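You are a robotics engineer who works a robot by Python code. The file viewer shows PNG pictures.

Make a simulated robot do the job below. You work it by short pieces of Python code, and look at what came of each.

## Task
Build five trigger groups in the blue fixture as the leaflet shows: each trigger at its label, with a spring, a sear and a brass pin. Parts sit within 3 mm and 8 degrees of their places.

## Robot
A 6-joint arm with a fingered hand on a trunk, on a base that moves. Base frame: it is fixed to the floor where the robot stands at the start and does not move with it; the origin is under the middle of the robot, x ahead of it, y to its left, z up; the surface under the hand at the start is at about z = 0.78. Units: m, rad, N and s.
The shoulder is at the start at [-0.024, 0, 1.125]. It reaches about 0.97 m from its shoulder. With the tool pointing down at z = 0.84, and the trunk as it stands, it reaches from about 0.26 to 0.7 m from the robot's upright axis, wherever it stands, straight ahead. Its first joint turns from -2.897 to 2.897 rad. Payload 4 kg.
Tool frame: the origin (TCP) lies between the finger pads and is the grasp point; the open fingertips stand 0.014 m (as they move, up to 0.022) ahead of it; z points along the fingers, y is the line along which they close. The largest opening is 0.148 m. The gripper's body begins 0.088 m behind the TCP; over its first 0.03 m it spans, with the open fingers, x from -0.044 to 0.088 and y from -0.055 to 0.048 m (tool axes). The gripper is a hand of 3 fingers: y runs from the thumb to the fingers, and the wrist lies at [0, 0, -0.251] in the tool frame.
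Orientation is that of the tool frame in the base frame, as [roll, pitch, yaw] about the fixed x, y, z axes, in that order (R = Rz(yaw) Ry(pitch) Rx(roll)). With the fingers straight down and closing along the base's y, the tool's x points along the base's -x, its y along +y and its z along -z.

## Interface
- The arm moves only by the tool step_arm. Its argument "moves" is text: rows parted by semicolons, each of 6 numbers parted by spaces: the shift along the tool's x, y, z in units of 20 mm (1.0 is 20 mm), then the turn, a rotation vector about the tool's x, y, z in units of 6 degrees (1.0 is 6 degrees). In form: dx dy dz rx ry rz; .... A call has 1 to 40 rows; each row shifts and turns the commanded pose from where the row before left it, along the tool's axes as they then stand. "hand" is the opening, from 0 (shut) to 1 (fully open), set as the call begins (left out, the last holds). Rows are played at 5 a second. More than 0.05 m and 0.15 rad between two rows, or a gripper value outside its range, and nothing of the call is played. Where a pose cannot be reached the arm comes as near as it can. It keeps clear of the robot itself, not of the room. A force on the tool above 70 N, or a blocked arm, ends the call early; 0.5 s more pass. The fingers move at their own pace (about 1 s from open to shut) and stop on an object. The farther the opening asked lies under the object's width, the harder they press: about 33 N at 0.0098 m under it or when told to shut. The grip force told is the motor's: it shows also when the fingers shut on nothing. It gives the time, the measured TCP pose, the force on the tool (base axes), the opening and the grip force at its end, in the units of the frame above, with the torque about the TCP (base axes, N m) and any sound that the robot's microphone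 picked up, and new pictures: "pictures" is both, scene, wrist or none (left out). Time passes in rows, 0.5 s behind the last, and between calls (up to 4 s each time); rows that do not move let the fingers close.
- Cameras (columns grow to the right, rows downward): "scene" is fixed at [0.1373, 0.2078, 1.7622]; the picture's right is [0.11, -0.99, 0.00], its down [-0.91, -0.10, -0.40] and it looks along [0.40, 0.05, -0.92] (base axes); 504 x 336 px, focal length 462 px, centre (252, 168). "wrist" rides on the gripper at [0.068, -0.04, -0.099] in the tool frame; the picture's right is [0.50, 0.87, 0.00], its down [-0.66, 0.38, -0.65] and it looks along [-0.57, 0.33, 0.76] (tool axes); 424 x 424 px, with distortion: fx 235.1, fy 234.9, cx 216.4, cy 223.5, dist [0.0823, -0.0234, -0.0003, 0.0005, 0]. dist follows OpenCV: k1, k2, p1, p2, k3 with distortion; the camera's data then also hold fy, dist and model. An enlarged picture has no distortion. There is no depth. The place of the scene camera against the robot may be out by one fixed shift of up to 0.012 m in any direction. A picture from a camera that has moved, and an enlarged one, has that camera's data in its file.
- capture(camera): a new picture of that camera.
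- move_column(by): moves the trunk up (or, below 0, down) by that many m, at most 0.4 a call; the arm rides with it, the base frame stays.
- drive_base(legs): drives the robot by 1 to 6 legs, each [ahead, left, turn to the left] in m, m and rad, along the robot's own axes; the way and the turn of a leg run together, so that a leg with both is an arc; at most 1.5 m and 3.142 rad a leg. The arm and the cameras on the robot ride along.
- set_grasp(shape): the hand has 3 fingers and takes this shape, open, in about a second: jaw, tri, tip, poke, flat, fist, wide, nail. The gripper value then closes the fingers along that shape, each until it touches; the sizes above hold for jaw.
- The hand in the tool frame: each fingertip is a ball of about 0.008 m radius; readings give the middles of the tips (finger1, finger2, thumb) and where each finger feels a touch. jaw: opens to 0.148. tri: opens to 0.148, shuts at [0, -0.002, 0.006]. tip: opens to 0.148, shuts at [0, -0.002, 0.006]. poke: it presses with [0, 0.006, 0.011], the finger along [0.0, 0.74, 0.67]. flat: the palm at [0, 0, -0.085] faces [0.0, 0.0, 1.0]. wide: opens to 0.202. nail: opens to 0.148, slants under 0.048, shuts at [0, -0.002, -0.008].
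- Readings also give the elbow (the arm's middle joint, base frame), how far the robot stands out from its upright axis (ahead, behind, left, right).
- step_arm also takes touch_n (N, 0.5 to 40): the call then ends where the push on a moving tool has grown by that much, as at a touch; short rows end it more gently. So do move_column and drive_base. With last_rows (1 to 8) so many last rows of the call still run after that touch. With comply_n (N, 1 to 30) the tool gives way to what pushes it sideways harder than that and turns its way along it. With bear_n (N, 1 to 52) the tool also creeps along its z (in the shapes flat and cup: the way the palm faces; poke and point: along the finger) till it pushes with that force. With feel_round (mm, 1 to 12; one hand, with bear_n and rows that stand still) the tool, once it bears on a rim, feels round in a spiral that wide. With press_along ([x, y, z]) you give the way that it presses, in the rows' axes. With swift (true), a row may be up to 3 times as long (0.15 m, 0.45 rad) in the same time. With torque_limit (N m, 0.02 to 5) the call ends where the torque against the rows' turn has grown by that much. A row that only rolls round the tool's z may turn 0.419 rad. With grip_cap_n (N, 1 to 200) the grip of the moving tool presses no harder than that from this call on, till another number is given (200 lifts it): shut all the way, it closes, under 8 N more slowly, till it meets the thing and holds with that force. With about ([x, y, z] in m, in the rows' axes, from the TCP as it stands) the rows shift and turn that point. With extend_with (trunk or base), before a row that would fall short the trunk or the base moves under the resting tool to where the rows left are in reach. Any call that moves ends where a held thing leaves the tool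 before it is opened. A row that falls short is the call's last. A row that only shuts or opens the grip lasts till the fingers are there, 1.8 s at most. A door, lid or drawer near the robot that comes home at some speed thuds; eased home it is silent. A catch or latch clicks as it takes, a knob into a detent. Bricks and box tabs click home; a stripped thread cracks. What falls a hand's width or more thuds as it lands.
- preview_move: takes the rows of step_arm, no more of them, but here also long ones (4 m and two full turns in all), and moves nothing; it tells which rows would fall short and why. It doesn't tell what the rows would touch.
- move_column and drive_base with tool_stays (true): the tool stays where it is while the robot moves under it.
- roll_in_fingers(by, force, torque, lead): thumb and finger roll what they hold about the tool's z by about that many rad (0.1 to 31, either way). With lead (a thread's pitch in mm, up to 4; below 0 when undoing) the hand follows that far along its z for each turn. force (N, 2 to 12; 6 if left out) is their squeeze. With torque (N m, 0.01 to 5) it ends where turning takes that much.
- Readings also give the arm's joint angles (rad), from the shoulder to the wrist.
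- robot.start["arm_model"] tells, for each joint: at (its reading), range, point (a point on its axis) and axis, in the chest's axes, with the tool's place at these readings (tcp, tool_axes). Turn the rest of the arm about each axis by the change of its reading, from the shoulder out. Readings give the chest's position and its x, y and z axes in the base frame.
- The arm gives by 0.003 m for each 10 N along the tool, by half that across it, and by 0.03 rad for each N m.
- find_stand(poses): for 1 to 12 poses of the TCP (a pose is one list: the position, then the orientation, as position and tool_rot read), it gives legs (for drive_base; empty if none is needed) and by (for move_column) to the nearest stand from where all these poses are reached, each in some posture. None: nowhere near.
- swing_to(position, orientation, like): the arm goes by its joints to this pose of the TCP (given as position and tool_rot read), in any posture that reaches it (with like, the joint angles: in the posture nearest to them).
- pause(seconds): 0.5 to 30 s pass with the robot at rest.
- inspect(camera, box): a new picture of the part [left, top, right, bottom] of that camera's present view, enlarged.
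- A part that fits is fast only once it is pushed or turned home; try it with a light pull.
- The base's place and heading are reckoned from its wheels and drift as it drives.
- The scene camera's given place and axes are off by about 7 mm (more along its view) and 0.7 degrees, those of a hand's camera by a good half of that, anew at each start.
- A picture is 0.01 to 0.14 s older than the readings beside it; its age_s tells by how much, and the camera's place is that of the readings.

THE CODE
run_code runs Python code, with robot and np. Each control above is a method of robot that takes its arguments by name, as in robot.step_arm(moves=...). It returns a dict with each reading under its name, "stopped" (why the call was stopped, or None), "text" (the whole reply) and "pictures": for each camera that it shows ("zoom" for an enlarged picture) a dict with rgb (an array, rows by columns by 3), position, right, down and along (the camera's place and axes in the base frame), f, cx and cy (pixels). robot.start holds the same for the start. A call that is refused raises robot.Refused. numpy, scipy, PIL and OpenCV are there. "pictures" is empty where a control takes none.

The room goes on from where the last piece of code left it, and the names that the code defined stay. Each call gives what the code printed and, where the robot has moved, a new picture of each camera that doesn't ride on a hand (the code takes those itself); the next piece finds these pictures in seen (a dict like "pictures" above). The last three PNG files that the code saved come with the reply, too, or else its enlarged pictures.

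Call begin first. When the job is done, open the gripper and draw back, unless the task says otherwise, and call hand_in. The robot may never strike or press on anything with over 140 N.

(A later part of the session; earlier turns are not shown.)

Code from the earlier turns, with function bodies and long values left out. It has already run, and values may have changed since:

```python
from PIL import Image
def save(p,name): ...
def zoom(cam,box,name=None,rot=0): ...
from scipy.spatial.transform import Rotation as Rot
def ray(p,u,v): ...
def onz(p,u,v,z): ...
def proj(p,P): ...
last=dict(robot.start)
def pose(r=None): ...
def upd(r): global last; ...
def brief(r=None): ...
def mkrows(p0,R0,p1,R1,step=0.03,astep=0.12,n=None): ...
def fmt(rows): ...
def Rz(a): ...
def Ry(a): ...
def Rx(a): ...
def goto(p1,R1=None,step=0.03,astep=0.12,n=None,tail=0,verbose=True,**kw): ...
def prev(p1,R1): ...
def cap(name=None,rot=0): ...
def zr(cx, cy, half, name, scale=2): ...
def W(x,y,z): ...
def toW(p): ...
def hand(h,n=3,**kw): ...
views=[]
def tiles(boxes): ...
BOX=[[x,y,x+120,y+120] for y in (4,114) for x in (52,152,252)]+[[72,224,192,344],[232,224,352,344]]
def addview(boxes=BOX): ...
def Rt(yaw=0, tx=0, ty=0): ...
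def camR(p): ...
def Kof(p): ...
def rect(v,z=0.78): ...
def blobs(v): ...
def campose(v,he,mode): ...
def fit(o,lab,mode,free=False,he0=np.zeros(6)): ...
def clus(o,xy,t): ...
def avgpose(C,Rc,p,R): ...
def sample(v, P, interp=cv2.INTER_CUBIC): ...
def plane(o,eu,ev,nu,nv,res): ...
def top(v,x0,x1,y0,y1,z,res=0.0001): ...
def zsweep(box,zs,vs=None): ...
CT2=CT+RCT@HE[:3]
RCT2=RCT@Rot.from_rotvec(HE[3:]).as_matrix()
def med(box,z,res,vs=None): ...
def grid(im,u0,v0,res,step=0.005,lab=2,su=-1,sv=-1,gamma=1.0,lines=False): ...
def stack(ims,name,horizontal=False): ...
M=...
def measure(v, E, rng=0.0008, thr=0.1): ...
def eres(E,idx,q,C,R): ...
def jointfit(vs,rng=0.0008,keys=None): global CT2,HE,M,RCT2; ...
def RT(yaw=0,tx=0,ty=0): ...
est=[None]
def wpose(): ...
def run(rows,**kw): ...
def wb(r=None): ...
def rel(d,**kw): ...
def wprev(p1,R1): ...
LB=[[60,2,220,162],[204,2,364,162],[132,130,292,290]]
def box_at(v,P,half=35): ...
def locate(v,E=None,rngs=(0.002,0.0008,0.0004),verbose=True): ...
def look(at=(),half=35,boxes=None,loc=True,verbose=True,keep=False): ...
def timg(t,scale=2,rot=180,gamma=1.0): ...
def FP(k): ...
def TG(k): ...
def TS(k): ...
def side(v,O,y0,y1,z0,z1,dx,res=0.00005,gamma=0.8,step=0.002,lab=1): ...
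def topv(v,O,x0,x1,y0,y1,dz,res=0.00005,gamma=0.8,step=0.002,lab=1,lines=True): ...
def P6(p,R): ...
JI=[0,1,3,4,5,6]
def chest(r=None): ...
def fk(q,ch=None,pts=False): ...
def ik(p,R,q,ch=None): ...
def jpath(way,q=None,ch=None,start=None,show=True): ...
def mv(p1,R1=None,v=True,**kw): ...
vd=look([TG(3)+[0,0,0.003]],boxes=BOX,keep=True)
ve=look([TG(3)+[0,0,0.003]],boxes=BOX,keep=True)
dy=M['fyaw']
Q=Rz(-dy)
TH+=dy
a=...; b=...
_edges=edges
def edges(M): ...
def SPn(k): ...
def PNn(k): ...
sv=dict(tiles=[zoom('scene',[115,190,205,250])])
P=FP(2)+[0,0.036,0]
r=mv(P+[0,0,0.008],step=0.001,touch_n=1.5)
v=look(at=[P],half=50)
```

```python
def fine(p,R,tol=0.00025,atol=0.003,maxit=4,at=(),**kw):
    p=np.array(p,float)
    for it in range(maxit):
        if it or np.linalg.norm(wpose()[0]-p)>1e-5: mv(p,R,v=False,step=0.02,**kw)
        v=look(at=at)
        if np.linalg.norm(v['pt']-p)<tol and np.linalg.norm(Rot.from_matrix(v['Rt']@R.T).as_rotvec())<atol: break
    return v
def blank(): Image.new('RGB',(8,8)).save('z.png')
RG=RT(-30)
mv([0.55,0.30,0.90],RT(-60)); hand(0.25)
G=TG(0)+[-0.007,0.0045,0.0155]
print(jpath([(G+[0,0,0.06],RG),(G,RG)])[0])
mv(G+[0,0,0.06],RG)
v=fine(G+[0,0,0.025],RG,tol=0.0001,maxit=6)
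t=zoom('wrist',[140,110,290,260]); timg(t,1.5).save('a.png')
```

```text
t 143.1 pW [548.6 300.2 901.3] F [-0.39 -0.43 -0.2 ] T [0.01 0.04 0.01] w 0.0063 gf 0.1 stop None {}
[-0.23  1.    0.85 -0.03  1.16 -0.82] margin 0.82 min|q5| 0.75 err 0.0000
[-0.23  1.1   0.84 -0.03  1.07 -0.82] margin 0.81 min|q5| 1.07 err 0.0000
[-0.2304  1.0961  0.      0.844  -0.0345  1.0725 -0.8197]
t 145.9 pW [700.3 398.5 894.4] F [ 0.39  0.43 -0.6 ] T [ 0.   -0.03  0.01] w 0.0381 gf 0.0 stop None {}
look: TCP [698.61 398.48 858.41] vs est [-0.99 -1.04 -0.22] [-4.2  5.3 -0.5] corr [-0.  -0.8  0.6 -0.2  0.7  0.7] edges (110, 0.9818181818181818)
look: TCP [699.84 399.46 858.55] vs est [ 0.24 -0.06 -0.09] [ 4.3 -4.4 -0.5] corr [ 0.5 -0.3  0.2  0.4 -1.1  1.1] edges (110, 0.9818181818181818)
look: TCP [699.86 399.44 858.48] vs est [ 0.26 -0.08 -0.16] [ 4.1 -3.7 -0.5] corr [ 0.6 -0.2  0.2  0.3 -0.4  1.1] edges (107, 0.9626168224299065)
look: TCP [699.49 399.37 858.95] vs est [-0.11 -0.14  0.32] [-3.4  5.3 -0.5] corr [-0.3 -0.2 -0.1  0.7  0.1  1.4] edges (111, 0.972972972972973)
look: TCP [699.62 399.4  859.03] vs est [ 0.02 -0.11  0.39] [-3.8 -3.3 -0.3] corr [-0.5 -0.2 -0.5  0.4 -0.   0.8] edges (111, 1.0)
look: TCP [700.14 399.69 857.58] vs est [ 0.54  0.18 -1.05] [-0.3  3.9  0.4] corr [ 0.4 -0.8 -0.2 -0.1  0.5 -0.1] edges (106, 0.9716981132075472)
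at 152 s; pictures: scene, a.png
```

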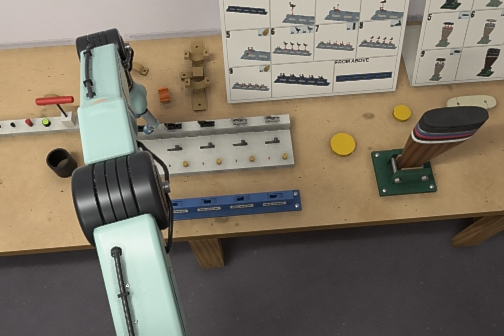

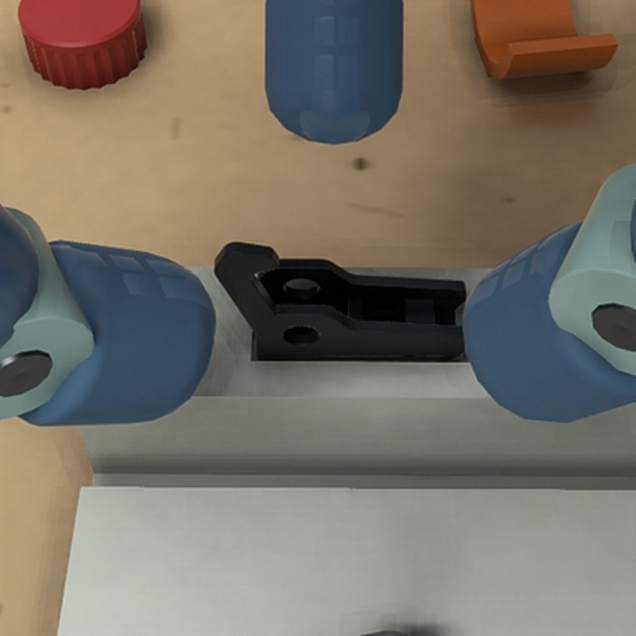

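```python
for d in ([0,0,0],[0.3,0,0],[0.3,0,0],[0.3,0,0],[-0.3,0,0],[-0.3,0,0],[-0.3,0,0],[0,0.3,0],[0,0.3,0],[0,-0.3,0],[0,-0.3,0],[0,0,-1],[0,0,-1],[0,0,-1],[0,0,1],[0,0,1],[0,0,1]):
    p0,R0=wpose(); rel(d,v=False); v=look(verbose=False)
    print(d,'moved',np.round((v['pt']-p0)*1000,2),'turn',np.round(Rot.from_matrix(v['Rt']@R0.T).as_rotvec()*1000,1),last['joint angles'])
blank()
```

```text
[0, 0, 0] moved [ 0.04 -0.07  0.07] turn [ 1.1 -0.3 -0.1] [-0.23, 1.066, 0.0, 0.834, -0.033, 1.115, -0.822]
[0.3, 0, 0] moved [-1.01  0.16  0.01] turn [-0.8  0.4  0.2] [-0.232, 1.063, 0.0, 0.843, -0.033, 1.11, -0.82]
[0.3, 0, 0] moved [ 1.    0.85 -0.  ] turn [ 0.8 -1.4 -0.2] [-0.232, 1.068, 0.0, 0.833, -0.033, 1.115, -0.82]
[0.3, 0, 0] moved [-0.01 -0.03  0.03] turn [0.3 0.  0. ] [-0.232, 1.068, 0.0, 0.833, -0.033, 1.115, -0.82]
[-0.3, 0, 0] moved [0.69 0.12 0.81] turn [-0.9 -0.4  0. ] [-0.232, 1.07, 0.0, 0.826, -0.033, 1.121, -0.82]
[-0.3, 0, 0] moved [-0.06 -0.02 -0.03] turn [ 0.2 -0.6 -0.1] [-0.232, 1.07, 0.0, 0.826, -0.033, 1.121, -0.82]
[-0.3, 0, 0] moved [-0.9   0.1  -1.08] turn [-0.2  2.2  0.1] [-0.232, 1.066, 0.0, 0.834, -0.033, 1.114, -0.82]
[0, 0.3, 0] moved [-0.   -0.02 -0.01] turn [ 0.4 -0.3  0.1] [-0.232, 1.066, 0.0, 0.834, -0.033, 1.114, -0.82]
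[0, 0.3, 0] moved [0.02 0.96 1.07] turn [ 1.  -1.2 -0. ] [-0.234, 1.066, 0.0, 0.833, -0.033, 1.117, -0.819]
[0, -0.3, 0] moved [-0.02  0.01 -0.02] turn [-0.3 -0.1  0.1] [-0.234, 1.066, 0.0, 0.833, -0.033, 1.117, -0.819]
[0, -0.3, 0] moved [ 0.   -0.01 -0.  ] turn [ 0.2  0.1 -0. ] [-0.234, 1.066, 0.0, 0.833, -0.033, 1.117, -0.819]
[0, 0, -1] moved [ 0.96 -0.51 -0.18] turn [-1.   0.8 -0.3] [-0.234, 1.07, 0.0, 0.826, -0.033, 1.121, -0.82]
[0, 0, -1] moved [-1.03  0.08 -2.01] turn [-0.2  1.1  0.1] [-0.234, 1.068, 0.0, 0.834, -0.033, 1.114, -0.819]
[0, 0, -1] moved [ 0.67  0.02 -0.33] turn [ 0.7 -1.   0.1] [-0.234, 1.072, 0.0, 0.827, -0.033, 1.115, -0.819]
[0, 0, 1] moved [-0.02  0.06  0.98] turn [-1.  -0.3 -0.2] [-0.234, 1.07, 0.0, 0.827, -0.033, 1.117, -0.819]
[0, 0, 1] moved [ 0.01 -0.01  0.  ] turn [ 0.  -0.  -0.1] [-0.234, 1.07, 0.0, 0.827, -0.033, 1.117, -0.819]
[0, 0, 1] moved [-0.13 -1.07  1.03] turn [ 1.  -0.2  0.2] [-0.232, 1.068, 0.0, 0.831, -0.033, 1.117, -0.82]
at 168 s; pictures: scene, z.png
```

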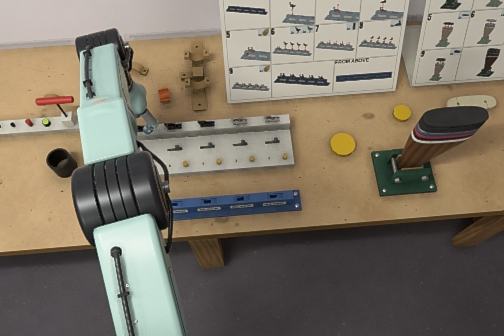

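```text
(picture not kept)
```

```python
rel([-40,-30,15],v=False); v=look(); p00=v['pt'].copy(); c=np.zeros(3); LOG=[]
for d in [[0,0.25,0]]*10+[[0,-0.25,0]]*10+[[0.25,0,0]]*8:
    r=rel(d,v=False); rp=toW(r['position']); v=look(verbose=False,boxes=LB[:2]); c+=d
    LOG.append((c.copy(),v['pt'].copy(),rp,toW(last['position'])))
    print(c,'true',np.round((v['pt']-p00)*1000,2),'read',np.round((rp-p00)*1000,1),np.round((toW(last['position'])-p00)*1000,1),[last['joint angles'][i] for i in JI],last['chest position'])
blank()
```

```text
look: TCP [660.53 370.84 872.39] vs est [ 0.19  0.51 -0.53] [-0.6 -1.4 -0.1] corr [-0.3 -0.1 -0.1 -0.2 -0.8  0.3] edges (204, 0.9558823529411765)
[0.   0.25 0.  ] true [ 0.01 -0.01 -0.01] read [0.3 0.3 0. ] [0.3 0.3 0. ] [-0.201, 0.89, 1.157, -0.031, 0.967, -0.848] [-0.0516, 0.2497, 1.129]
[0.  0.5 0. ] true [ 0.03 -0.01 -0.  ] read [0.3 0.3 0. ] [0.3 0.3 0. ] [-0.201, 0.89, 1.157, -0.031, 0.967, -0.848] [-0.0516, 0.2497, 1.129]
[0.   0.75 0.  ] true [-0.86  1.08 -0.01] read [-0.9  0.6  0.2] [-0.9  0.6  0.1] [-0.202, 0.888, 1.162, -0.031, 0.963, -0.846] [-0.0516, 0.2497, 1.129]
[0. 1. 0.] true [-0.87  1.05  0.01] read [-0.9  0.6  0.1] [-0.9  0.6  0.1] [-0.202, 0.888, 1.162, -0.031, 0.963, -0.846] [-0.0516, 0.2497, 1.129]
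[0.   1.25 0.  ] true [-0.86  1.05  0.01] read [-0.9  0.6  0.1] [-0.9  0.6  0.1] [-0.202, 0.888, 1.162, -0.031, 0.963, -0.846] [-0.0516, 0.2497, 1.129]
[0.  1.5 0. ] true [-0.86  1.04  0.01] read [-0.9  0.6  0.1] [-0.9  0.6  0.1] [-0.202, 0.888, 1.162, -0.031, 0.963, -0.846] [-0.0516, 0.2497, 1.129]
[0.   1.75 0.  ] true [-0.82  1.08  1.02] read [-0.9  0.6  1.2] [-0.9  0.6  1.2] [-0.202, 0.887, 1.162, -0.031, 0.965, -0.846] [-0.0516, 0.2497, 1.129]
[0. 2. 0.] true [-0.79  1.08  0.01] read [-0.7  1.5  0.7] [-0.7  1.5  0.7] [-0.202, 0.888, 1.162, -0.031, 0.963, -0.846] [-0.0516, 0.2497, 1.129]
[0.   2.25 0.  ] true [-0.75  2.05  0.02] read [-0.3  2.7  0.6] [-0.3  2.7  0.6] [-0.204, 0.888, 1.161, -0.031, 0.965, -0.845] [-0.0516, 0.2497, 1.129]
[0.  2.5 0. ] true [-0.75  2.05  0.04] read [-0.3  2.7  0.6] [-0.3  2.7  0.6] [-0.204, 0.888, 1.161, -0.031, 0.965, -0.845] [-0.0516, 0.2497, 1.129]
[0.   2.25 0.  ] true [-0.75  2.05  0.04] read [-0.3  2.7  0.6] [-0.3  2.7  0.6] [-0.204, 0.888, 1.161, -0.031, 0.965, -0.845] [-0.0516, 0.2497, 1.129]
[0. 2. 0.] true [-0.76  1.55  0.6 ] read [-1.2  1.1  0.1] [-1.2  1.2  0.1] [-0.204, 0.888, 1.161, -0.031, 0.965, -0.845] [-0.0516, 0.2497, 1.129]
[0.   1.75 0.  ] true [-0.77  1.54  0.62] read [-1.2  1.2  0.1] [-1.2  1.2  0.1] [-0.204, 0.888, 1.161, -0.031, 0.965, -0.845] [-0.0516, 0.2497, 1.129]
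[0.  1.5 0. ] true [-0.79  1.14  1.08] read [-1.3  0.7  0.6] [-1.2  0.8  0.6] [-0.202, 0.887, 1.161, -0.031, 0.965, -0.846] [-0.0516, 0.2497, 1.129]
[0.   1.25 0.  ] true [-0.8   1.13  1.1 ] read [-1.2  0.8  0.6] [-1.2  0.7  0.6] [-0.202, 0.887, 1.161, -0.031, 0.965, -0.846] [-0.0516, 0.2497, 1.129]
[0. 1. 0.] true [-0.87  0.1   1.13] read [-1.2  0.   0.8] [-1.2  0.   0.9] [-0.201, 0.887, 1.162, -0.031, 0.965, -0.848] [-0.0516, 0.2497, 1.129]
[0.   0.75 0.  ] true [-0.87  0.15  1.09] read [-1.2  0.1  0.9] [-1.2  0.1  0.9] [-0.201, 0.887, 1.162, -0.031, 0.965, -0.848] [-0.0516, 0.2497, 1.129]
[0.  0.5 0. ] true [-0.8   0.14  0.09] read [-0.9 -0.   1. ] [-0.9 -0.   1. ] [-0.201, 0.887, 1.162, -0.031, 0.963, -0.848] [-0.0516, 0.2497, 1.129]
[0.   0.25 0.  ] true [-0.81  0.13  0.09] read [-0.9 -0.   1. ] [-0.9 -0.   1. ] [-0.201, 0.887, 1.162, -0.031, 0.963, -0.848] [-0.0516, 0.2497, 1.129]
[0. 0. 0.] true [-0.88 -0.87  0.14] read [-1.1 -1.2  0. ] [-1.1 -1.2  0. ] [-0.199, 0.887, 1.164, -0.031, 0.963, -0.85] [-0.0516, 0.2497, 1.129]
[0.25 0.   0.  ] true [-0.81  0.2   1.12] read [-0.7  0.5  1.4] [-0.7  0.5  1.4] [-0.201, 0.887, 1.162, -0.031, 0.965, -0.848] [-0.0516, 0.2497, 1.129]
[0.5 0.  0. ] true [-0.82  0.19  1.12] read [-0.7  0.5  1.4] [-0.7  0.5  1.4] [-0.201, 0.887, 1.162, -0.031, 0.965, -0.848] [-0.0516, 0.2497, 1.129]
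[0.75 0.   0.  ] true [-0.77  0.13  0.14] read [-1.4 -1.5  0.4] [-1.4 -1.5  0.4] [-0.201, 0.888, 1.162, -0.031, 0.963, -0.848] [-0.0516, 0.2497, 1.129]
[1. 0. 0.] true [-0.21 -0.43  0.84] read [ 0.4 -0.7  1.4] [ 0.3 -0.5  1.4] [-0.201, 0.888, 1.161, -0.031, 0.967, -0.848] [-0.0516, 0.2497, 1.129]
[1.25 0.   0.  ] true [-0.33 -1.42  0.88] read [ 0.1 -1.7  0.8] [ 0.1 -1.7  0.8] [-0.199, 0.887, 1.162, -0.031, 0.965, -0.85] [-0.0516, 0.2497, 1.129]
[1.5 0.  0. ] true [ 0.72 -1.52 -0.11] read [ 1.8 -1.3 -0.2] [ 1.8 -1.3 -0.1] [-0.199, 0.892, 1.155, -0.031, 0.967, -0.852] [-0.0516, 0.2497, 1.129]
[1.75 0.   0.  ] true [ 0.76 -0.51 -0.11] read [-0.1 -0.8 -0.1] [-0.1 -0.8 -0.2] [-0.199, 0.892, 1.154, -0.031, 0.969, -0.85] [-0.0516, 0.2497, 1.129]
[2. 0. 0.] true [ 0.77 -0.51 -0.1 ] read [-0.1 -0.8 -0.2] [-0.1 -0.8 -0.1] [-0.199, 0.892, 1.154, -0.031, 0.969, -0.85] [-0.0516, 0.2497, 1.129]
at 195 s; pictures: scene, z.png
```

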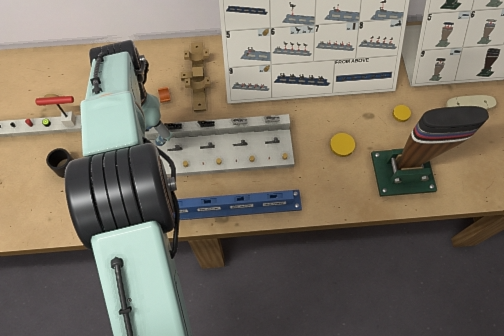

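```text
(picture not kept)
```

```python
_look=look
def look(*a,**k):
    old=wpose(); known=est[0] is not None; v=_look(*a,**k)
    if k.get('loc',True) and known:
        e=Rot.from_matrix(v['Rt']@old[1].T).as_rotvec()
        e=np.where(np.abs(e)>0.007,e*0.8,e*0.1)
        est[0]=(v['pt'].copy(),Rot.from_rotvec(e).as_matrix()@old[1])
    return v
def fine(p,R,tol=(0.55,0.55,0.6),maxit=6,at=(),first=True,**kw):
    p=np.array(p,float); tol=np.array(tol)/1000
    if first: mv(p,R,v=False,step=0.02,**kw)
    for it in range(maxit):
        v=look(at=at,verbose=False); e=p-v['pt']
        print('  err',np.round(-e*1000,2),np.round(Rot.from_matrix(v['Rt']@R.T).as_rotvec()*1000,1),v['q'][0],'F',np.round(toW(last['mean force']),1))
        if (np.abs(e)<=tol).all() or it==maxit-1: break
        mv(v['pt']+np.where(np.abs(e)>tol,e*0.85,e*0.3),R,v=False,**kw)
    return v
def fing(r=None):
    r=r or last; f=np.array(r['fingertips'])
    print('  w',r['width'],'gf',r['gripper_force'],'r',np.round(np.hypot(f[:,0],f[:,1])*1000,1),'z',f[:,2]*1000,'touch',r.get('touch'),'F',np.round(toW(r.get('mean force',r['force'])),1),'T',np.round(toW(r['torque']),2),r['stopped'] or '')
mv(G+[0,0,0.04],RG)
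v=fine(G+[0,0,0.012],RG)
hand(0.22)
mv(G,RG,step=0.003,touch_n=2); v=fine(G,RG,first=False,touch_n=2); fing()
a=timg(zoom('wrist',[150,120,280,250]),1.3,gamma=0.7)
hand(0.0,n=8,grip_cap_n=6); fing(); print(last['fingertips'])
b=timg(zoom('wrist',[150,120,280,250]),1.3,gamma=0.7); stack([a,b],'a.png',True)
```

```text
t 195.7 pW [703.  398.7 873.8] F [-0.12 -0.59  0.  ] T [ 0.01 -0.02  0.03] w 0.0381 gf 0.0 stop None {}
  err [1.71 0.09 0.25] [0.7 1.9 0.3] 103 F [ 0.1  0.  -0.1]
  err [-0.28  0.3   0.27] [0.8 2.3 0.6] 105 F [ 0.3  0.1 -0.1]
t 200.4 pW [698.4 399.7 834. ] F [ 0.39 -0.59  0.3 ] T [-0.02 -0.03 -0.03] w 0.0322 gf 0.1 stop None {}
  err [-1.13 -0.58  0.51] [1.  2.  0.4] 108 F [-0.   0.2  0.1]
  err [-0.06  0.37  0.55] [0.7 1.5 0.4] 100 F [-0.2  0.  -0.2]
  w 0.0322 gf 0.0 r [23.3 23.3 24.1] z [5.4 5.7 6. ] touch None F [-0.2  0.  -0.2] T [-0.03  0.01  0.01] 
  w 0.0073 gf 6.4 r [ 6.8 18.5  7.7] z [5.  5.9 5.5] touch [None, [-0.0115, 0.0062, 0.0059], None] F [ 0.1 -0.   0. ] T [ 0.03 -0.02  0.01] 
[[0.0063, 0.0026, 0.005], [-0.0164, 0.0086, 0.0059], [0.0001, -0.0077, 0.0055]]
at 205 s; pictures: scene, a.png
```

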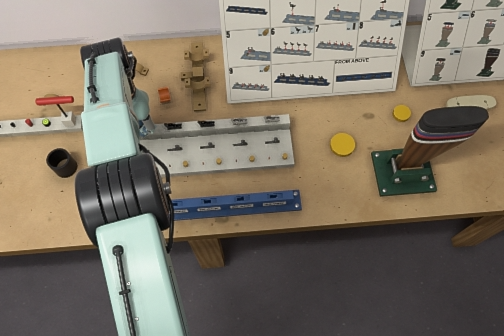

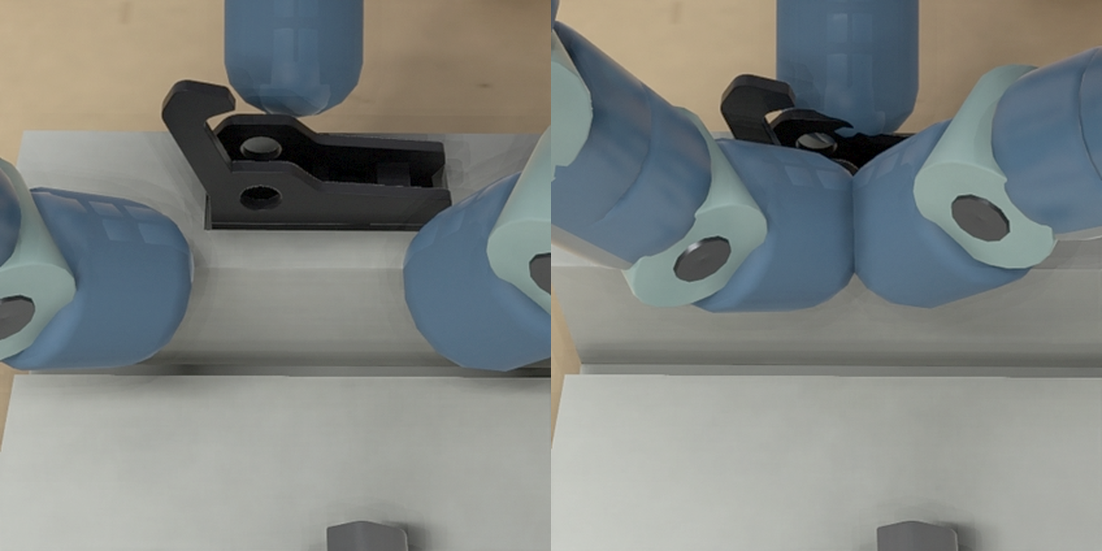

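```python
r=hand(0.0,n=5); fing(); print(r['text'])
a=timg(zoom('wrist',[180,160,250,230]),1.5,gamma=0.55)
b=timg(zoom('scene',[110,100,170,150]),1.5,0)
stack([a,b],'a.png',True)
```

```text
w 0.0073 gf 6.6 r [ 6.8 18.5  7.7] z [5.  5.9 5.5] touch [None, [-0.0115, 0.0058, 0.0058], None] F [-0.2 -0.   0. ] T [0.01 0.02 0.02] 
clock: 205.6
position: [0.6062, 0.5297, 0.8344]
tool_rot: [-3.14, -0.001, 2.818]
force: [0.1, -0.6, 0.6]
mean force: [-0.17, -0.08, 0.0]
torque: [0.01, 0.02, 0.02]
width: 0.0073
gripper_force: 6.6
shape: tip
fingertips: [[0.0063, 0.0026, 0.005], [-0.0164, 0.0086, 0.0059], [0.0001, -0.0077, 0.0055]]
touch: [-, [-0.0115, 0.0058, 0.0058], -]
joint angles: [-0.23, 1.103, 0.0, 0.829, -0.033, 1.082, -0.82]
elbow: [0.3126, 0.3956, 1.2157]
joints allow a turn about the tool's z of: [3.84, -2.094]
trunk travel left (down, up): [-0.275, 0.042]
robot x, y, heading: [0.0017, 0.2581, 0.185]
stands out: [0.706, 0.278, 0.371, 0.26]
chest position: [-0.0516, 0.2497, 1.129]
chest axes: [[0.9751, 0.1782, -0.1322], [-0.1798, 0.9837, 0.0], [0.1301, 0.0238, 0.9912]]
at 206 s; pictures: scene, a.png
```

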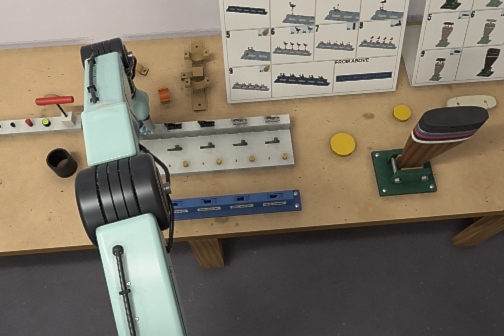

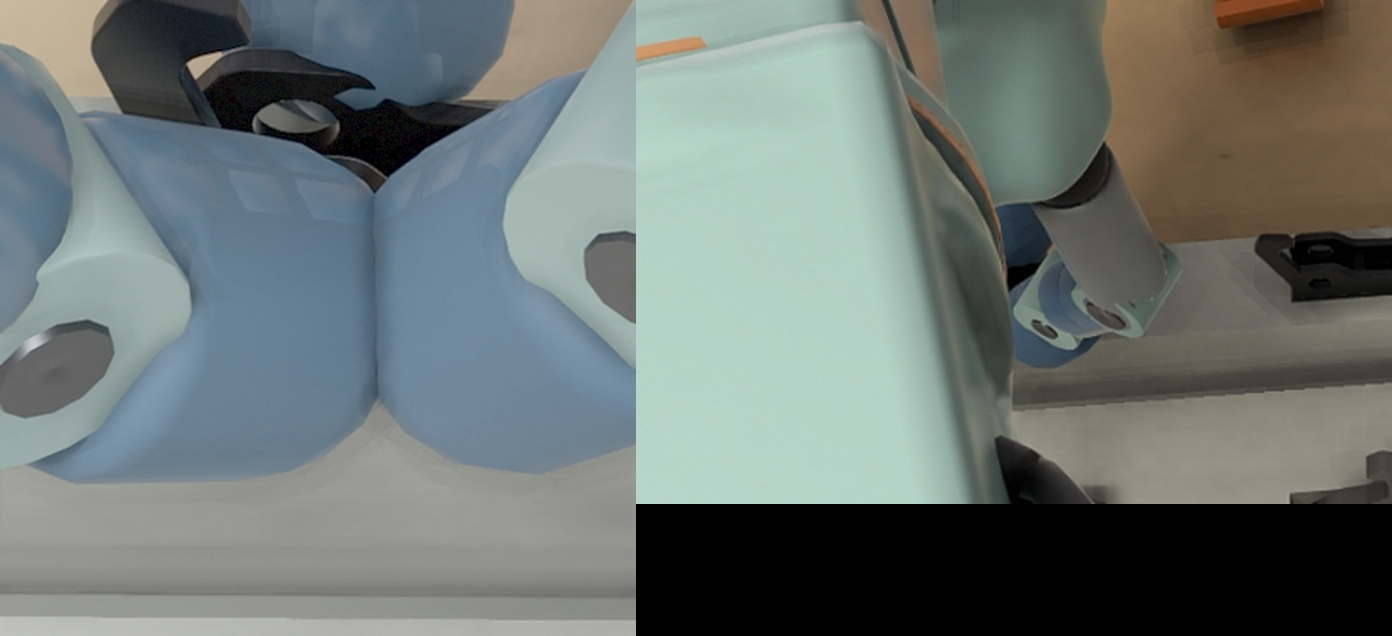

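```python
rel([0,0,4],step=0.001); fing()
a=timg(zoom('wrist',[150,120,280,250]),1.3,gamma=0.7)
stack([a],'a.png',True)
```

```text
t 206.7 pW [700.2 398.8 837.7] F [-0.02 -0.1  -0.1 ] T [-0.03  0.01  0.04] w 0.0072 gf 6.6 stop None {'touch': [None, [-0.0105, 0.006, 0.0058], None]}
  w 0.0072 gf 6.6 r [ 6.8 18.5  7.7] z [5.  5.9 5.5] touch [None, [-0.0105, 0.006, 0.0058], None] F [-0.  -0.1 -0.1] T [-0.03  0.01  0.04]
at 207 s; pictures: scene, a.png
```

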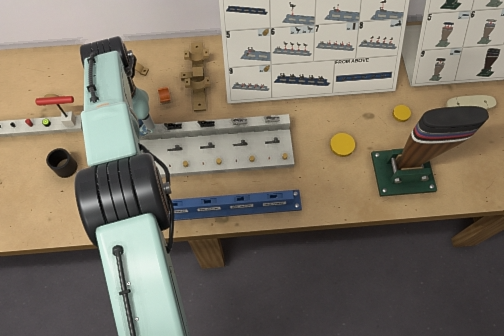

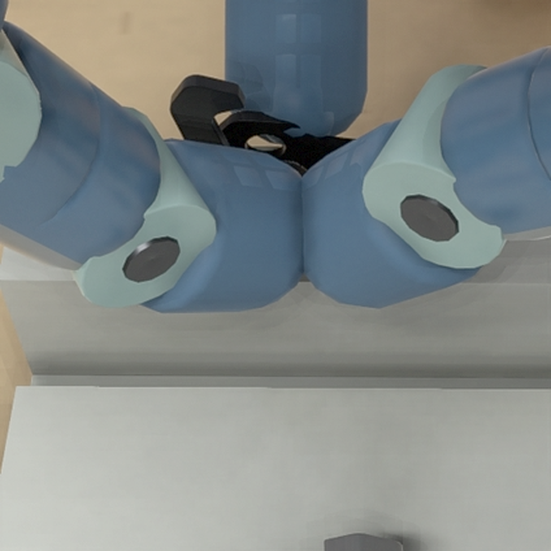

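```python
G0=v['pt'].copy(); print((G0-TG(0))*1000)
rel([0,0,36],step=0.003,touch_n=3); fing()
a=timg(zoom('wrist',[150,120,280,250]),1.3,gamma=0.7)
mv(FP(0)+[-0.007,0.0045,0.07],RG)
b=timg(zoom('wrist',[150,120,280,250]),1.3,gamma=0.7); fing()
stack([a,b],'a.png',True)
```

```text
[-7.0594  4.8708 16.0468]
t 209.8 pW [700.5 400.4 873.7] F [ 0.04 -0.82 -0.9 ] T [ 0.01 -0.01  0.01] w 0.0074 gf 6.4 stop None {'touch': [[0.0023, 0.0006, 0.0051], [-0.0099, 0.0059, 0.0057], None]}
  w 0.0074 gf 6.4 r [ 7.3 18.6  6.8] z [5.4 4.8 5.2] touch [[0.0023, 0.0006, 0.0051], [-0.0099, 0.0059, 0.0057], None] F [ 0.  -0.8 -0.9] T [ 0.01 -0.01  0.01] 
t 211.5 pW [563.8 395.6 884.5] F [ 0.53 -0.41  0.  ] T [-0.   -0.01 -0.02] w 0.0071 gf 6.2 stop stopped in row 7: the held thing left the tool; the commanded pose is now the measured one {'touch': [[0.0019, 0.0016, 0.0047], [-0.0087, 0.0061, 0.0048], None]}
  w 0.0071 gf 6.2 r [ 7.3 17.   6.8] z [5.4 5.5 5.2] touch [[0.0019, 0.0016, 0.0047], [-0.0087, 0.0061, 0.0048], None] F [ 0.5 -0.4  0. ] T [-0.   -0.01 -0.02] stopped in row 7: the held thing left the tool; the commanded pose is now the measured one
at 212 s; pictures: scene, a.png
```

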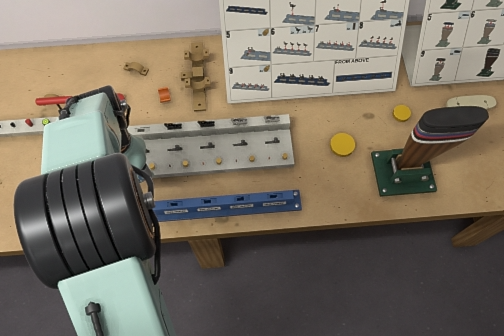

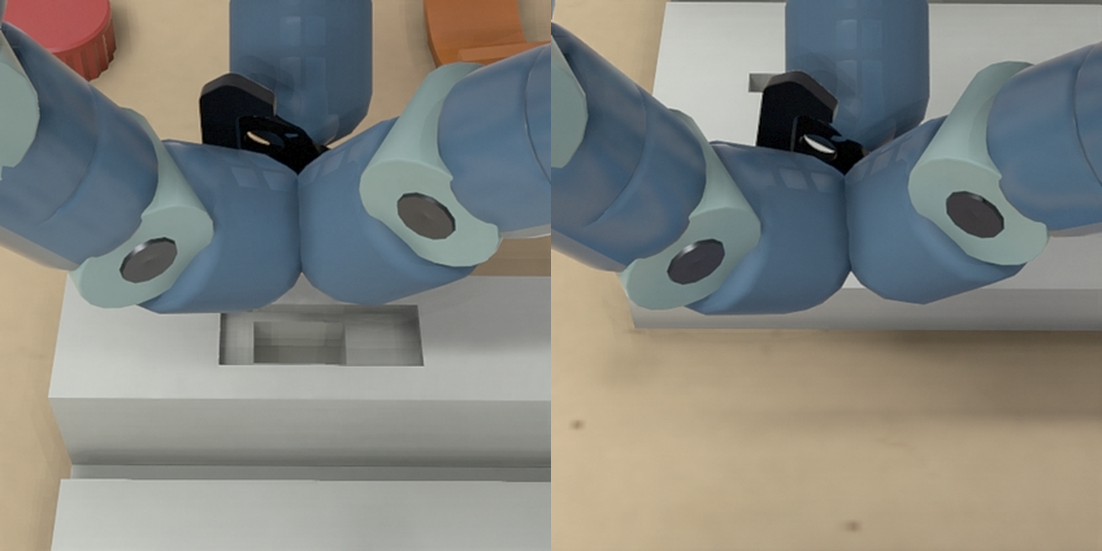

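```python
hand(0.0,n=3,grip_cap_n=15); fing(); print(last['fingertips'])
b=timg(zoom('wrist',[165,140,265,240]),1.3,gamma=0.6)
c=timg(zoom('scene',[130,140,200,190]),1.3,0)
stack([b,c],'a.png',True)
```

```text
w 0.0066 gf 14.4 r [ 6.8 10.   1.6] z [4.2 3.2 2.4] touch None F [-0.2  0.  -0.3] T [-0.01 -0.01  0.03] stopped in row 2: the held thing left the tool; the commanded pose is now the measured one
[[0.0065, 0.0021, 0.0042], [-0.0089, 0.0045, 0.0032], [0.0007, -0.0014, 0.0024]]
at 213 s; pictures: scene, a.png
```

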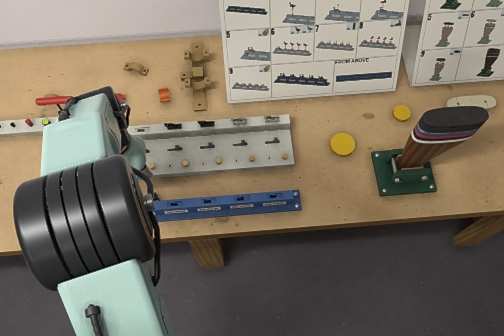

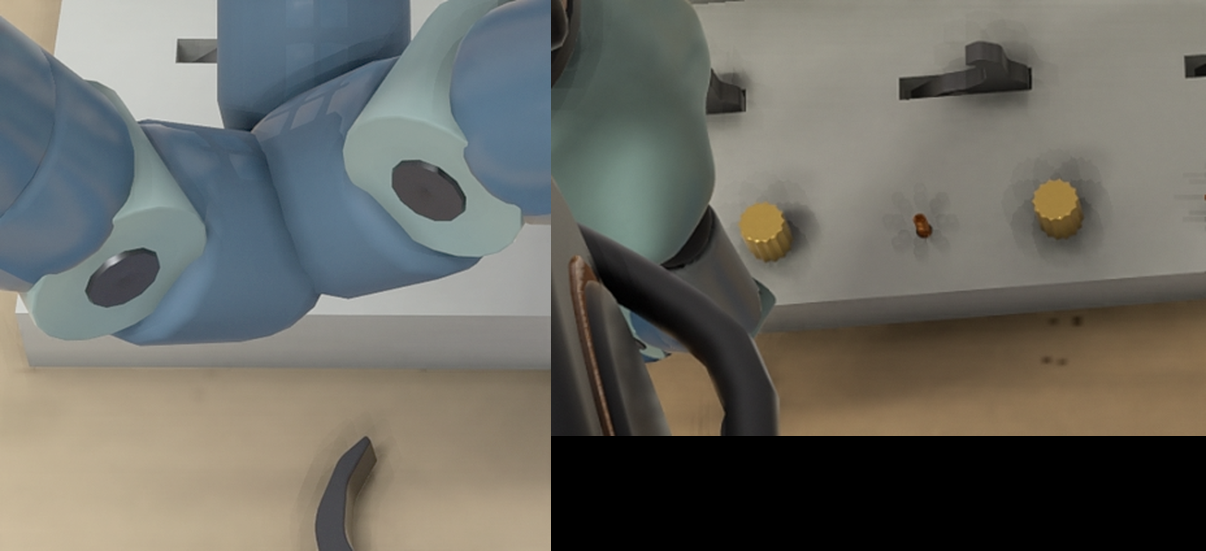

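```python
print(last['text'][-400:])
hand(0.7,grip_cap_n=8)
rel([20,0,10])
v=look(at=[[0.575,0.39,0.785]],half=45,boxes=BOX)
a=topv(v,np.array([0.57,0.39,0.78]),-0.045,0.045,-0.05,0.05,0.008,res=0.0001,step=0.005,lab=2,gamma=0.6); a.save('a.png')
cap('b.png',180)
```

```text
t the tool's z of: [3.665, -2.269]
trunk travel left (down, up): [-0.275, 0.042]
robot x, y, heading: [0.0017, 0.2581, 0.185]
stands out: [0.566, 0.278, 0.371, 0.26]
chest position: [-0.0527, 0.2485, 1.1288]
chest axes: [[0.9751, 0.1782, -0.1323], [-0.1798, 0.9837, 0.0], [0.1301, 0.0238, 0.9912]]
heard: thud
stopped in row 2: the held thing left the tool; the commanded pose is now the measured one
t 214.9 pW [583.2 396.1 896.8] F [-0.22 -0.06 -0.1 ] T [-0.01  0.01 -0.01] w 0.1001 gf 0.1 stop None {}
look: TCP [582.22 395.3  895.9 ] vs est [0.2  0.51 1.1 ] [ 0.4 -1.   1.1] corr [-0.3 -0.2 -0.5  0.2 -0.2  1. ] edges (455, 0.9538461538461539)
at 215 s; pictures: scene, a.png, b.png
```

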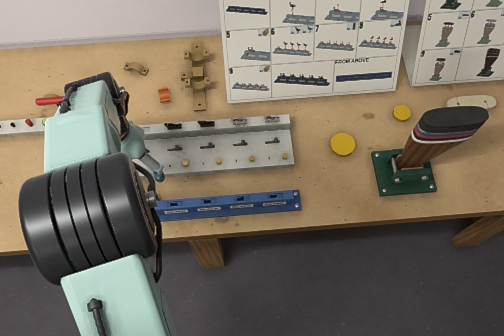

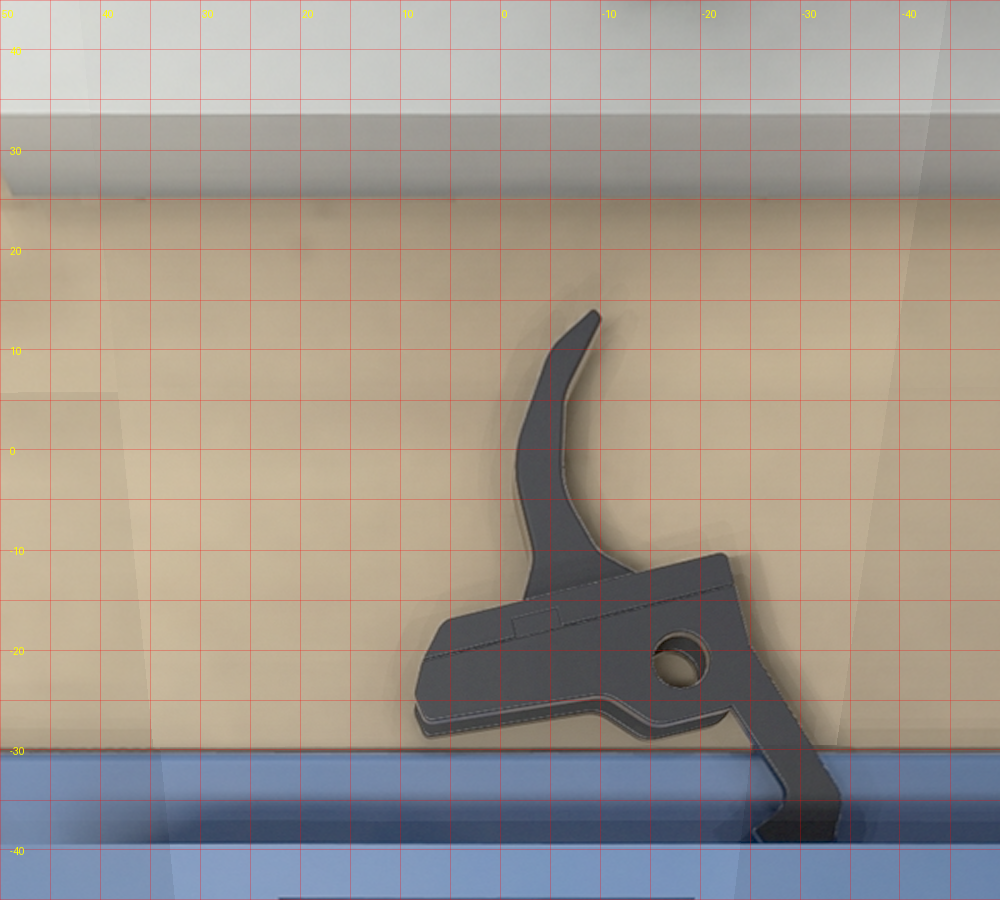

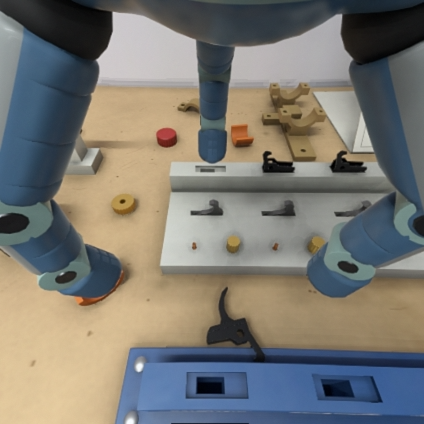

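```python
P=FP(3)+[0,0.036,0]
mv([0.54,0.25,0.90],RG); upd(robot.set_grasp(shape='nail')); hand(0.04); fing()
mv(P+[0,0,0.008],RG); v=look()
r=mv(P+[0,0,-0.006],step=0.0005,touch_n=1.5)
v=look(at=[P],half=50); print((v['pt']-P)*1000); fing(); print(last['fingertips'])
rel([0,0,-1]); v=look(); print((v['pt']-P)*1000); fing()
a=timg(zoom('wrist',[160,170,270,280]),1.5,gamma=0.7); a.save('a.png')
rel([0,0,10])
```

```text
t 217.0 pW [541.5 248.  898.7] F [-0.33 -0.14 -0.3 ] T [0.   0.02 0.  ] w 0.1001 gf 0.1 stop None {}
  w 0.0061 gf 0.1 r [10.2 10.1 10.2] z [-8.7 -8.2 -8.5] touch None F [-0.1  0.  -0. ] T [ 0.    0.   -0.01] 
t 222.6 pW [515.  213.9 830.6] F [-0.29  0.06 -1.1 ] T [-0.   -0.01 -0.04] w 0.0061 gf 0.0 stop None {}
look: TCP [514.09 212.8  832.46] vs est [-1.8  -0.22  0.33] [ 0.3 -0.6 -0.5] corr [ 0.  -1.3  1.5 -1.3  2.7  0.7] edges (52, 0.9038461538461539)
t 227.4 pW [517.5 212.2 823.8] F [-0.39  0.08  0.2 ] T [-0.01  0.    0.01] w 0.0063 gf 0.0 stop stopped in row 19: the force on the tool changed by as much as was asked; the commanded pose now lies on the row's line, as far along as the tool got {}
look: TCP [517.31 211.46 824.55] vs est [-0.18 -0.72  0.75] [ 0.   1.4 -0.2] corr [-0.7 -1.   1.3 -0.3  1.  -0.9] edges (58, 0.7413793103448276)
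[ 1.4224 -1.5576  0.4227]
  w 0.0064 gf 0.1 r [10.3 10.1 11.2] z [-7.8 -8.2 -8.1] touch None F [-0.1 -0.2  0.4] T [-0.01 -0.02  0.01] 
[[0.0092, 0.0047, -0.0078], [-0.0089, 0.0048, -0.0082], [0.0004, -0.0112, -0.0081]]
t 228.6 pW [517.5 212.2 823.6] F [ 0.1  -0.02  2.4 ] T [0.01 0.02 0.  ] w 0.0063 gf 0.1 stop None {'touch': [[0.0099, 0.0047, -0.0009], None, [0.0007, -0.0111, -0.0014]]}
look: TCP [518.46 211.8  823.02] vs est [ 1.15  0.34 -0.53] [-0.2 -4.   0.6] corr [ 0.2 -0.5 -0.4 -0.3 -3.  -0.3] edges (54, 0.8518518518518519)
[ 2.5726 -1.2212 -1.1119]
  w 0.0061 gf 0.0 r [10.5 10.8 11.2] z [-8.1 -8.4 -8.1] touch [[0.0088, 0.0048, -0.0005], None, [0.0003, -0.0097, -0.0004]] F [-0.9 -0.5  3.4] T [ 0.02 -0.    0.  ] 
t 229.6 pW [517.5 212.5 833.2] F [-0.94 -0.63  0.4 ] T [-0.02  0.04  0.01] w 0.0057 gf 0.1 stop None {}
at 230 s; pictures: scene, a.png
```

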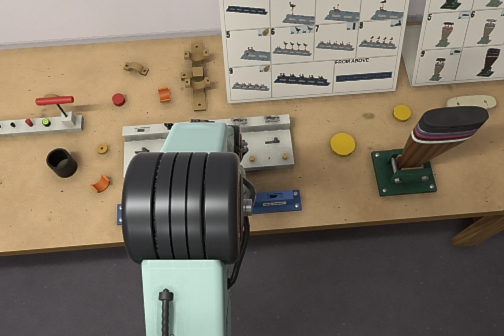

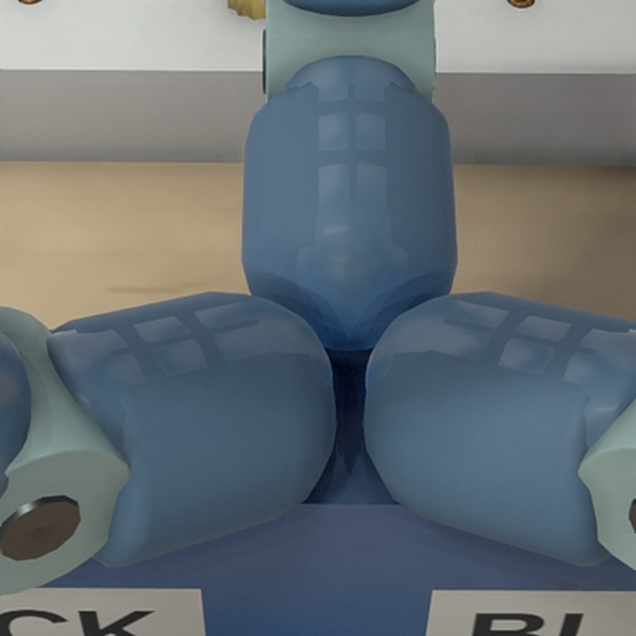

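```python
def probe(shape,low,depths):
    upd(robot.set_grasp(shape=shape)); hand(0.28); fing()
    out=[]
    for dpt in depths:
        mv(P+[-0.0035,0,low-dpt/1000],RG,step=0.004,v=False,touch_n=3)
        v=look(boxes=BOX,verbose=False); p0=v['pt'].copy()
        mv(p0+[-0.016,0,0],step=0.0005,touch_n=2.0,v=False)
        v=look(boxes=BOX,verbose=False); d=(v['pt']-P)*1000
        t=last.get('touch'); f=np.array(last['fingertips'])[1]*1000
        print(shape,'edge at tool r %.2f z %.2f'%(10-d[0],d[2]),'ball r %.1f z %.1f'%(np.hypot(*f[:2]),f[2]),'touch',[None if q is None else np.round([np.hypot(*q[:2])*1000,q[2]*1000],1) for q in t] if t else None,'F',np.round(toW(last['mean force']),1),v['q'])
        mv([P[0]-0.0035,P[1],v['pt'][2]],step=0.004,v=False)
    mv(P+[-0.0035,0,0.04],v=False)
mv(P+[-0.0035,0,0.04],RG)
probe('nail',0.0,[1.5,3,5,7,10])
probe('tip',0.015,[1.5,3,5,7,10])
blank()
```

```text
t 230.4 pW [510.9 213.  865.2] F [ 0.   0.  -0.5] T [ 0.01  0.03 -0.01] w 0.0055 gf 0.1 stop None {}
  w 0.0369 gf 0.0 r [23.8 22.8 26.6] z [ -9.7 -10.2  -9.5] touch None F [-0.  -0.2  0. ] T [0.   0.   0.01] 
t 243.6 pW [500.8 213.7 822.7] F [ 2.22 -1.16 -0.1 ] T [ 0.01 -0.02 -0.03] w 0.042 gf 0.1 stop stopped in row 27: the force on the tool changed by as much as was asked; the commanded pose now lies on the row's line, as far along as the tool got {'touch': [None, [-0.0217, 0.0131, -0.001], None]}
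nail edge at tool r 25.23 z -1.70 ball r 30.7 z -7.5 touch [None, array([26. , -0.6]), None] F [2.2 0.7 0.3] (404, 0.9801980198019802)
t 252.4 pW [501.3 213.  820.8] F [ 1.16 -0.33  0.6 ] T [-0.   -0.01  0.02] w 0.0418 gf 0.1 stop stopped in row 28: the force on the tool changed by as much as was asked; the commanded pose now lies on the row's line, as far along as the tool got {'touch': [None, [-0.0213, 0.0121, -0.0033], None]}
nail edge at tool r 23.53 z -3.21 ball r 28.8 z -8.0 touch [None, array([23.8, -3. ]), None] F [1.9 0.1 1.3] (399, 0.9724310776942355)
t 260.1 pW [502.9 213.8 818.3] F [1.37 0.74 1.1 ] T [-0.03 -0.04  0.02] w 0.0412 gf 0.1 stop stopped in row 23: the force on the tool changed by as much as was asked; the commanded pose now lies on the row's line, as far along as the tool got {'touch': [None, [-0.0207, 0.011, -0.0047], None]}
nail edge at tool r 22.95 z -5.24 ball r 27.5 z -8.0 touch [None, array([22.6, -4.7]), None] F [2.  0.6 1.2] (396, 0.9823232323232324)
t 268.2 pW [503.  213.  817.6] F [1.41 0.43 0.2 ] T [ 0.01 -0.    0.04] w 0.0412 gf 0.0 stop stopped in row 25: the force on the tool changed by as much as was asked; the commanded pose now lies on the row's line, as far along as the tool got {'touch': [None, [-0.0205, 0.011, -0.0059], None]}
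nail edge at tool r 22.94 z -6.47 ball r 28.1 z -7.8 touch [None, array([22.3, -7.2]), None] F [ 2.3 -0.1  0.5] (398, 0.9673366834170855)
t 276.0 pW [501.7 213.7 813.5] F [ 1.73 -1.06  0.5 ] T [-0.01 -0.03 -0.04] w 0.0418 gf 0.1 stop stopped in row 23: the force on the tool changed by as much as was asked; the commanded pose now lies on the row's line, as far along as the tool got {'touch': [None, [-0.0203, 0.0116, -0.0077], None]}
nail edge at tool r 23.02 z -10.59 ball r 29.5 z -7.7 touch [None, array([22. , -7.8]), None] F [ 2.4 -0.1  0.4] (375, 0.968)
  w 0.0415 gf 0.0 r [27.1 27.6 27.6] z [5.9 6.  6.5] touch None F [-0.   0.1 -0.1] T [-0.02  0.05  0.02] 
tip edge at tool r 27.66 z 13.50 ball r 28.6 z 6.1 touch [None, array([28.5, 13.1]), None] F [0.4 0.6 0.9] (453, 0.9713024282560706)
t 300.7 pW [499.6 214.  836.4] F [0.98 0.31 1.5 ] T [-0.01 -0.06  0.  ] w 0.0412 gf 0.0 stop stopped in row 32: the force on the tool changed by as much as was asked; the commanded pose now lies on the row's line, as far along as the tool got {'touch': [None, [-0.0222, 0.0129, 0.013], None]}
tip edge at tool r 26.21 z 12.92 ball r 28.6 z 6.1 touch [None, array([26.3, 12.5]), None] F [ 1.3 -0.2  1.8] (445, 0.9797752808988764)
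t 309.8 pW [501.6 213.4 833.9] F [ 2.14 -0.02  0.9 ] T [ 0.01 -0.05  0.01] w 0.042 gf 0.0 stop stopped in row 29: the force on the tool changed by as much as was asked; the commanded pose now lies on the row's line, as far along as the tool got {'touch': [None, [-0.021, 0.0125, 0.0101], None]}
tip edge at tool r 24.26 z 10.18 ball r 29.6 z 6.7 touch [None, array([23.5,  8.9]), None] F [2.5 0.2 1.8] (441, 0.9727891156462585)
t 318.1 pW [503.  214.8 832.6] F [ 2.75 -0.55 -0.3 ] T [ 0.03  0.   -0.05] w 0.0413 gf 0.1 stop stopped in row 25: the force on the tool changed by as much as was asked; the commanded pose now lies on the row's line, as far along as the tool got {'touch': [None, [-0.02, 0.0122, 0.0073], None]}
tip edge at tool r 23.48 z 7.21 ball r 29.6 z 6.2 touch [None, array([23.5,  6.6]), None] F [ 2.9 -0.2 -0.6] (377, 0.9681697612732095)
t 326.5 pW [502.3 213.9 828.5] F [ 2.06 -0.41  0.7 ] T [ 0.04 -0.02  0.01] w 0.0414 gf 0.0 stop stopped in row 26: the force on the tool changed by as much as was asked; the commanded pose now lies on the row's line, as far along as the tool got {'touch': [None, [-0.0197, 0.0117, 0.0061], None]}
tip edge at tool r 23.12 z 4.72 ball r 30.0 z 5.8 touch [None, array([23.6,  5.3]), None] F [ 3.3 -0.6  0.3] (371, 0.9865229110512129)
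at 329 s; pictures: scene, z.png
```

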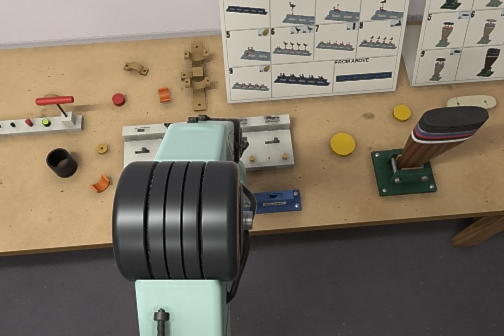

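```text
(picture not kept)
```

```python
LB=[[10,0,212,202],[212,0,414,202],[40,180,220,360],[204,180,384,360]]
upd(robot.set_grasp(shape='nail')); hand(0.2); fing()
t=zoom('wrist',[30,90,400,424]); 
def toolview(t): return dict(tiles=[t] if isinstance(t,dict) else t,Cw=CT2,Rw=RCT2)
tt=[zoom('wrist',b) for b in ([220,130,420,330],[220,224,420,424],[10,130,210,330],[10,224,210,424])]
ims=[]
for az,sg in ((30,-1),(-90,1)):
    er=np.array([np.cos(np.radians(az)),np.sin(np.radians(az)),0]); et=np.array([-er[1],er[0],0])
    im,m=sample(toolview(tt),plane(sg*0.0095*et+[0,0,-0.05],er,[0,0,1],800,600,0.0001))
    ims.append(grid(im,0,-0.05,0.0001,su=1,sv=1,lines=True,gamma=0.7))
stack(ims,'a.png',True)
```

```text
w 0.03 gf 0.0 r [23.3 22.5 23.3] z [-8.  -7.4 -7.8] touch None F [ 0.2 -0.   0.2] T [ 0.02 -0.    0.  ]
at 332 s; pictures: scene, a.png
```

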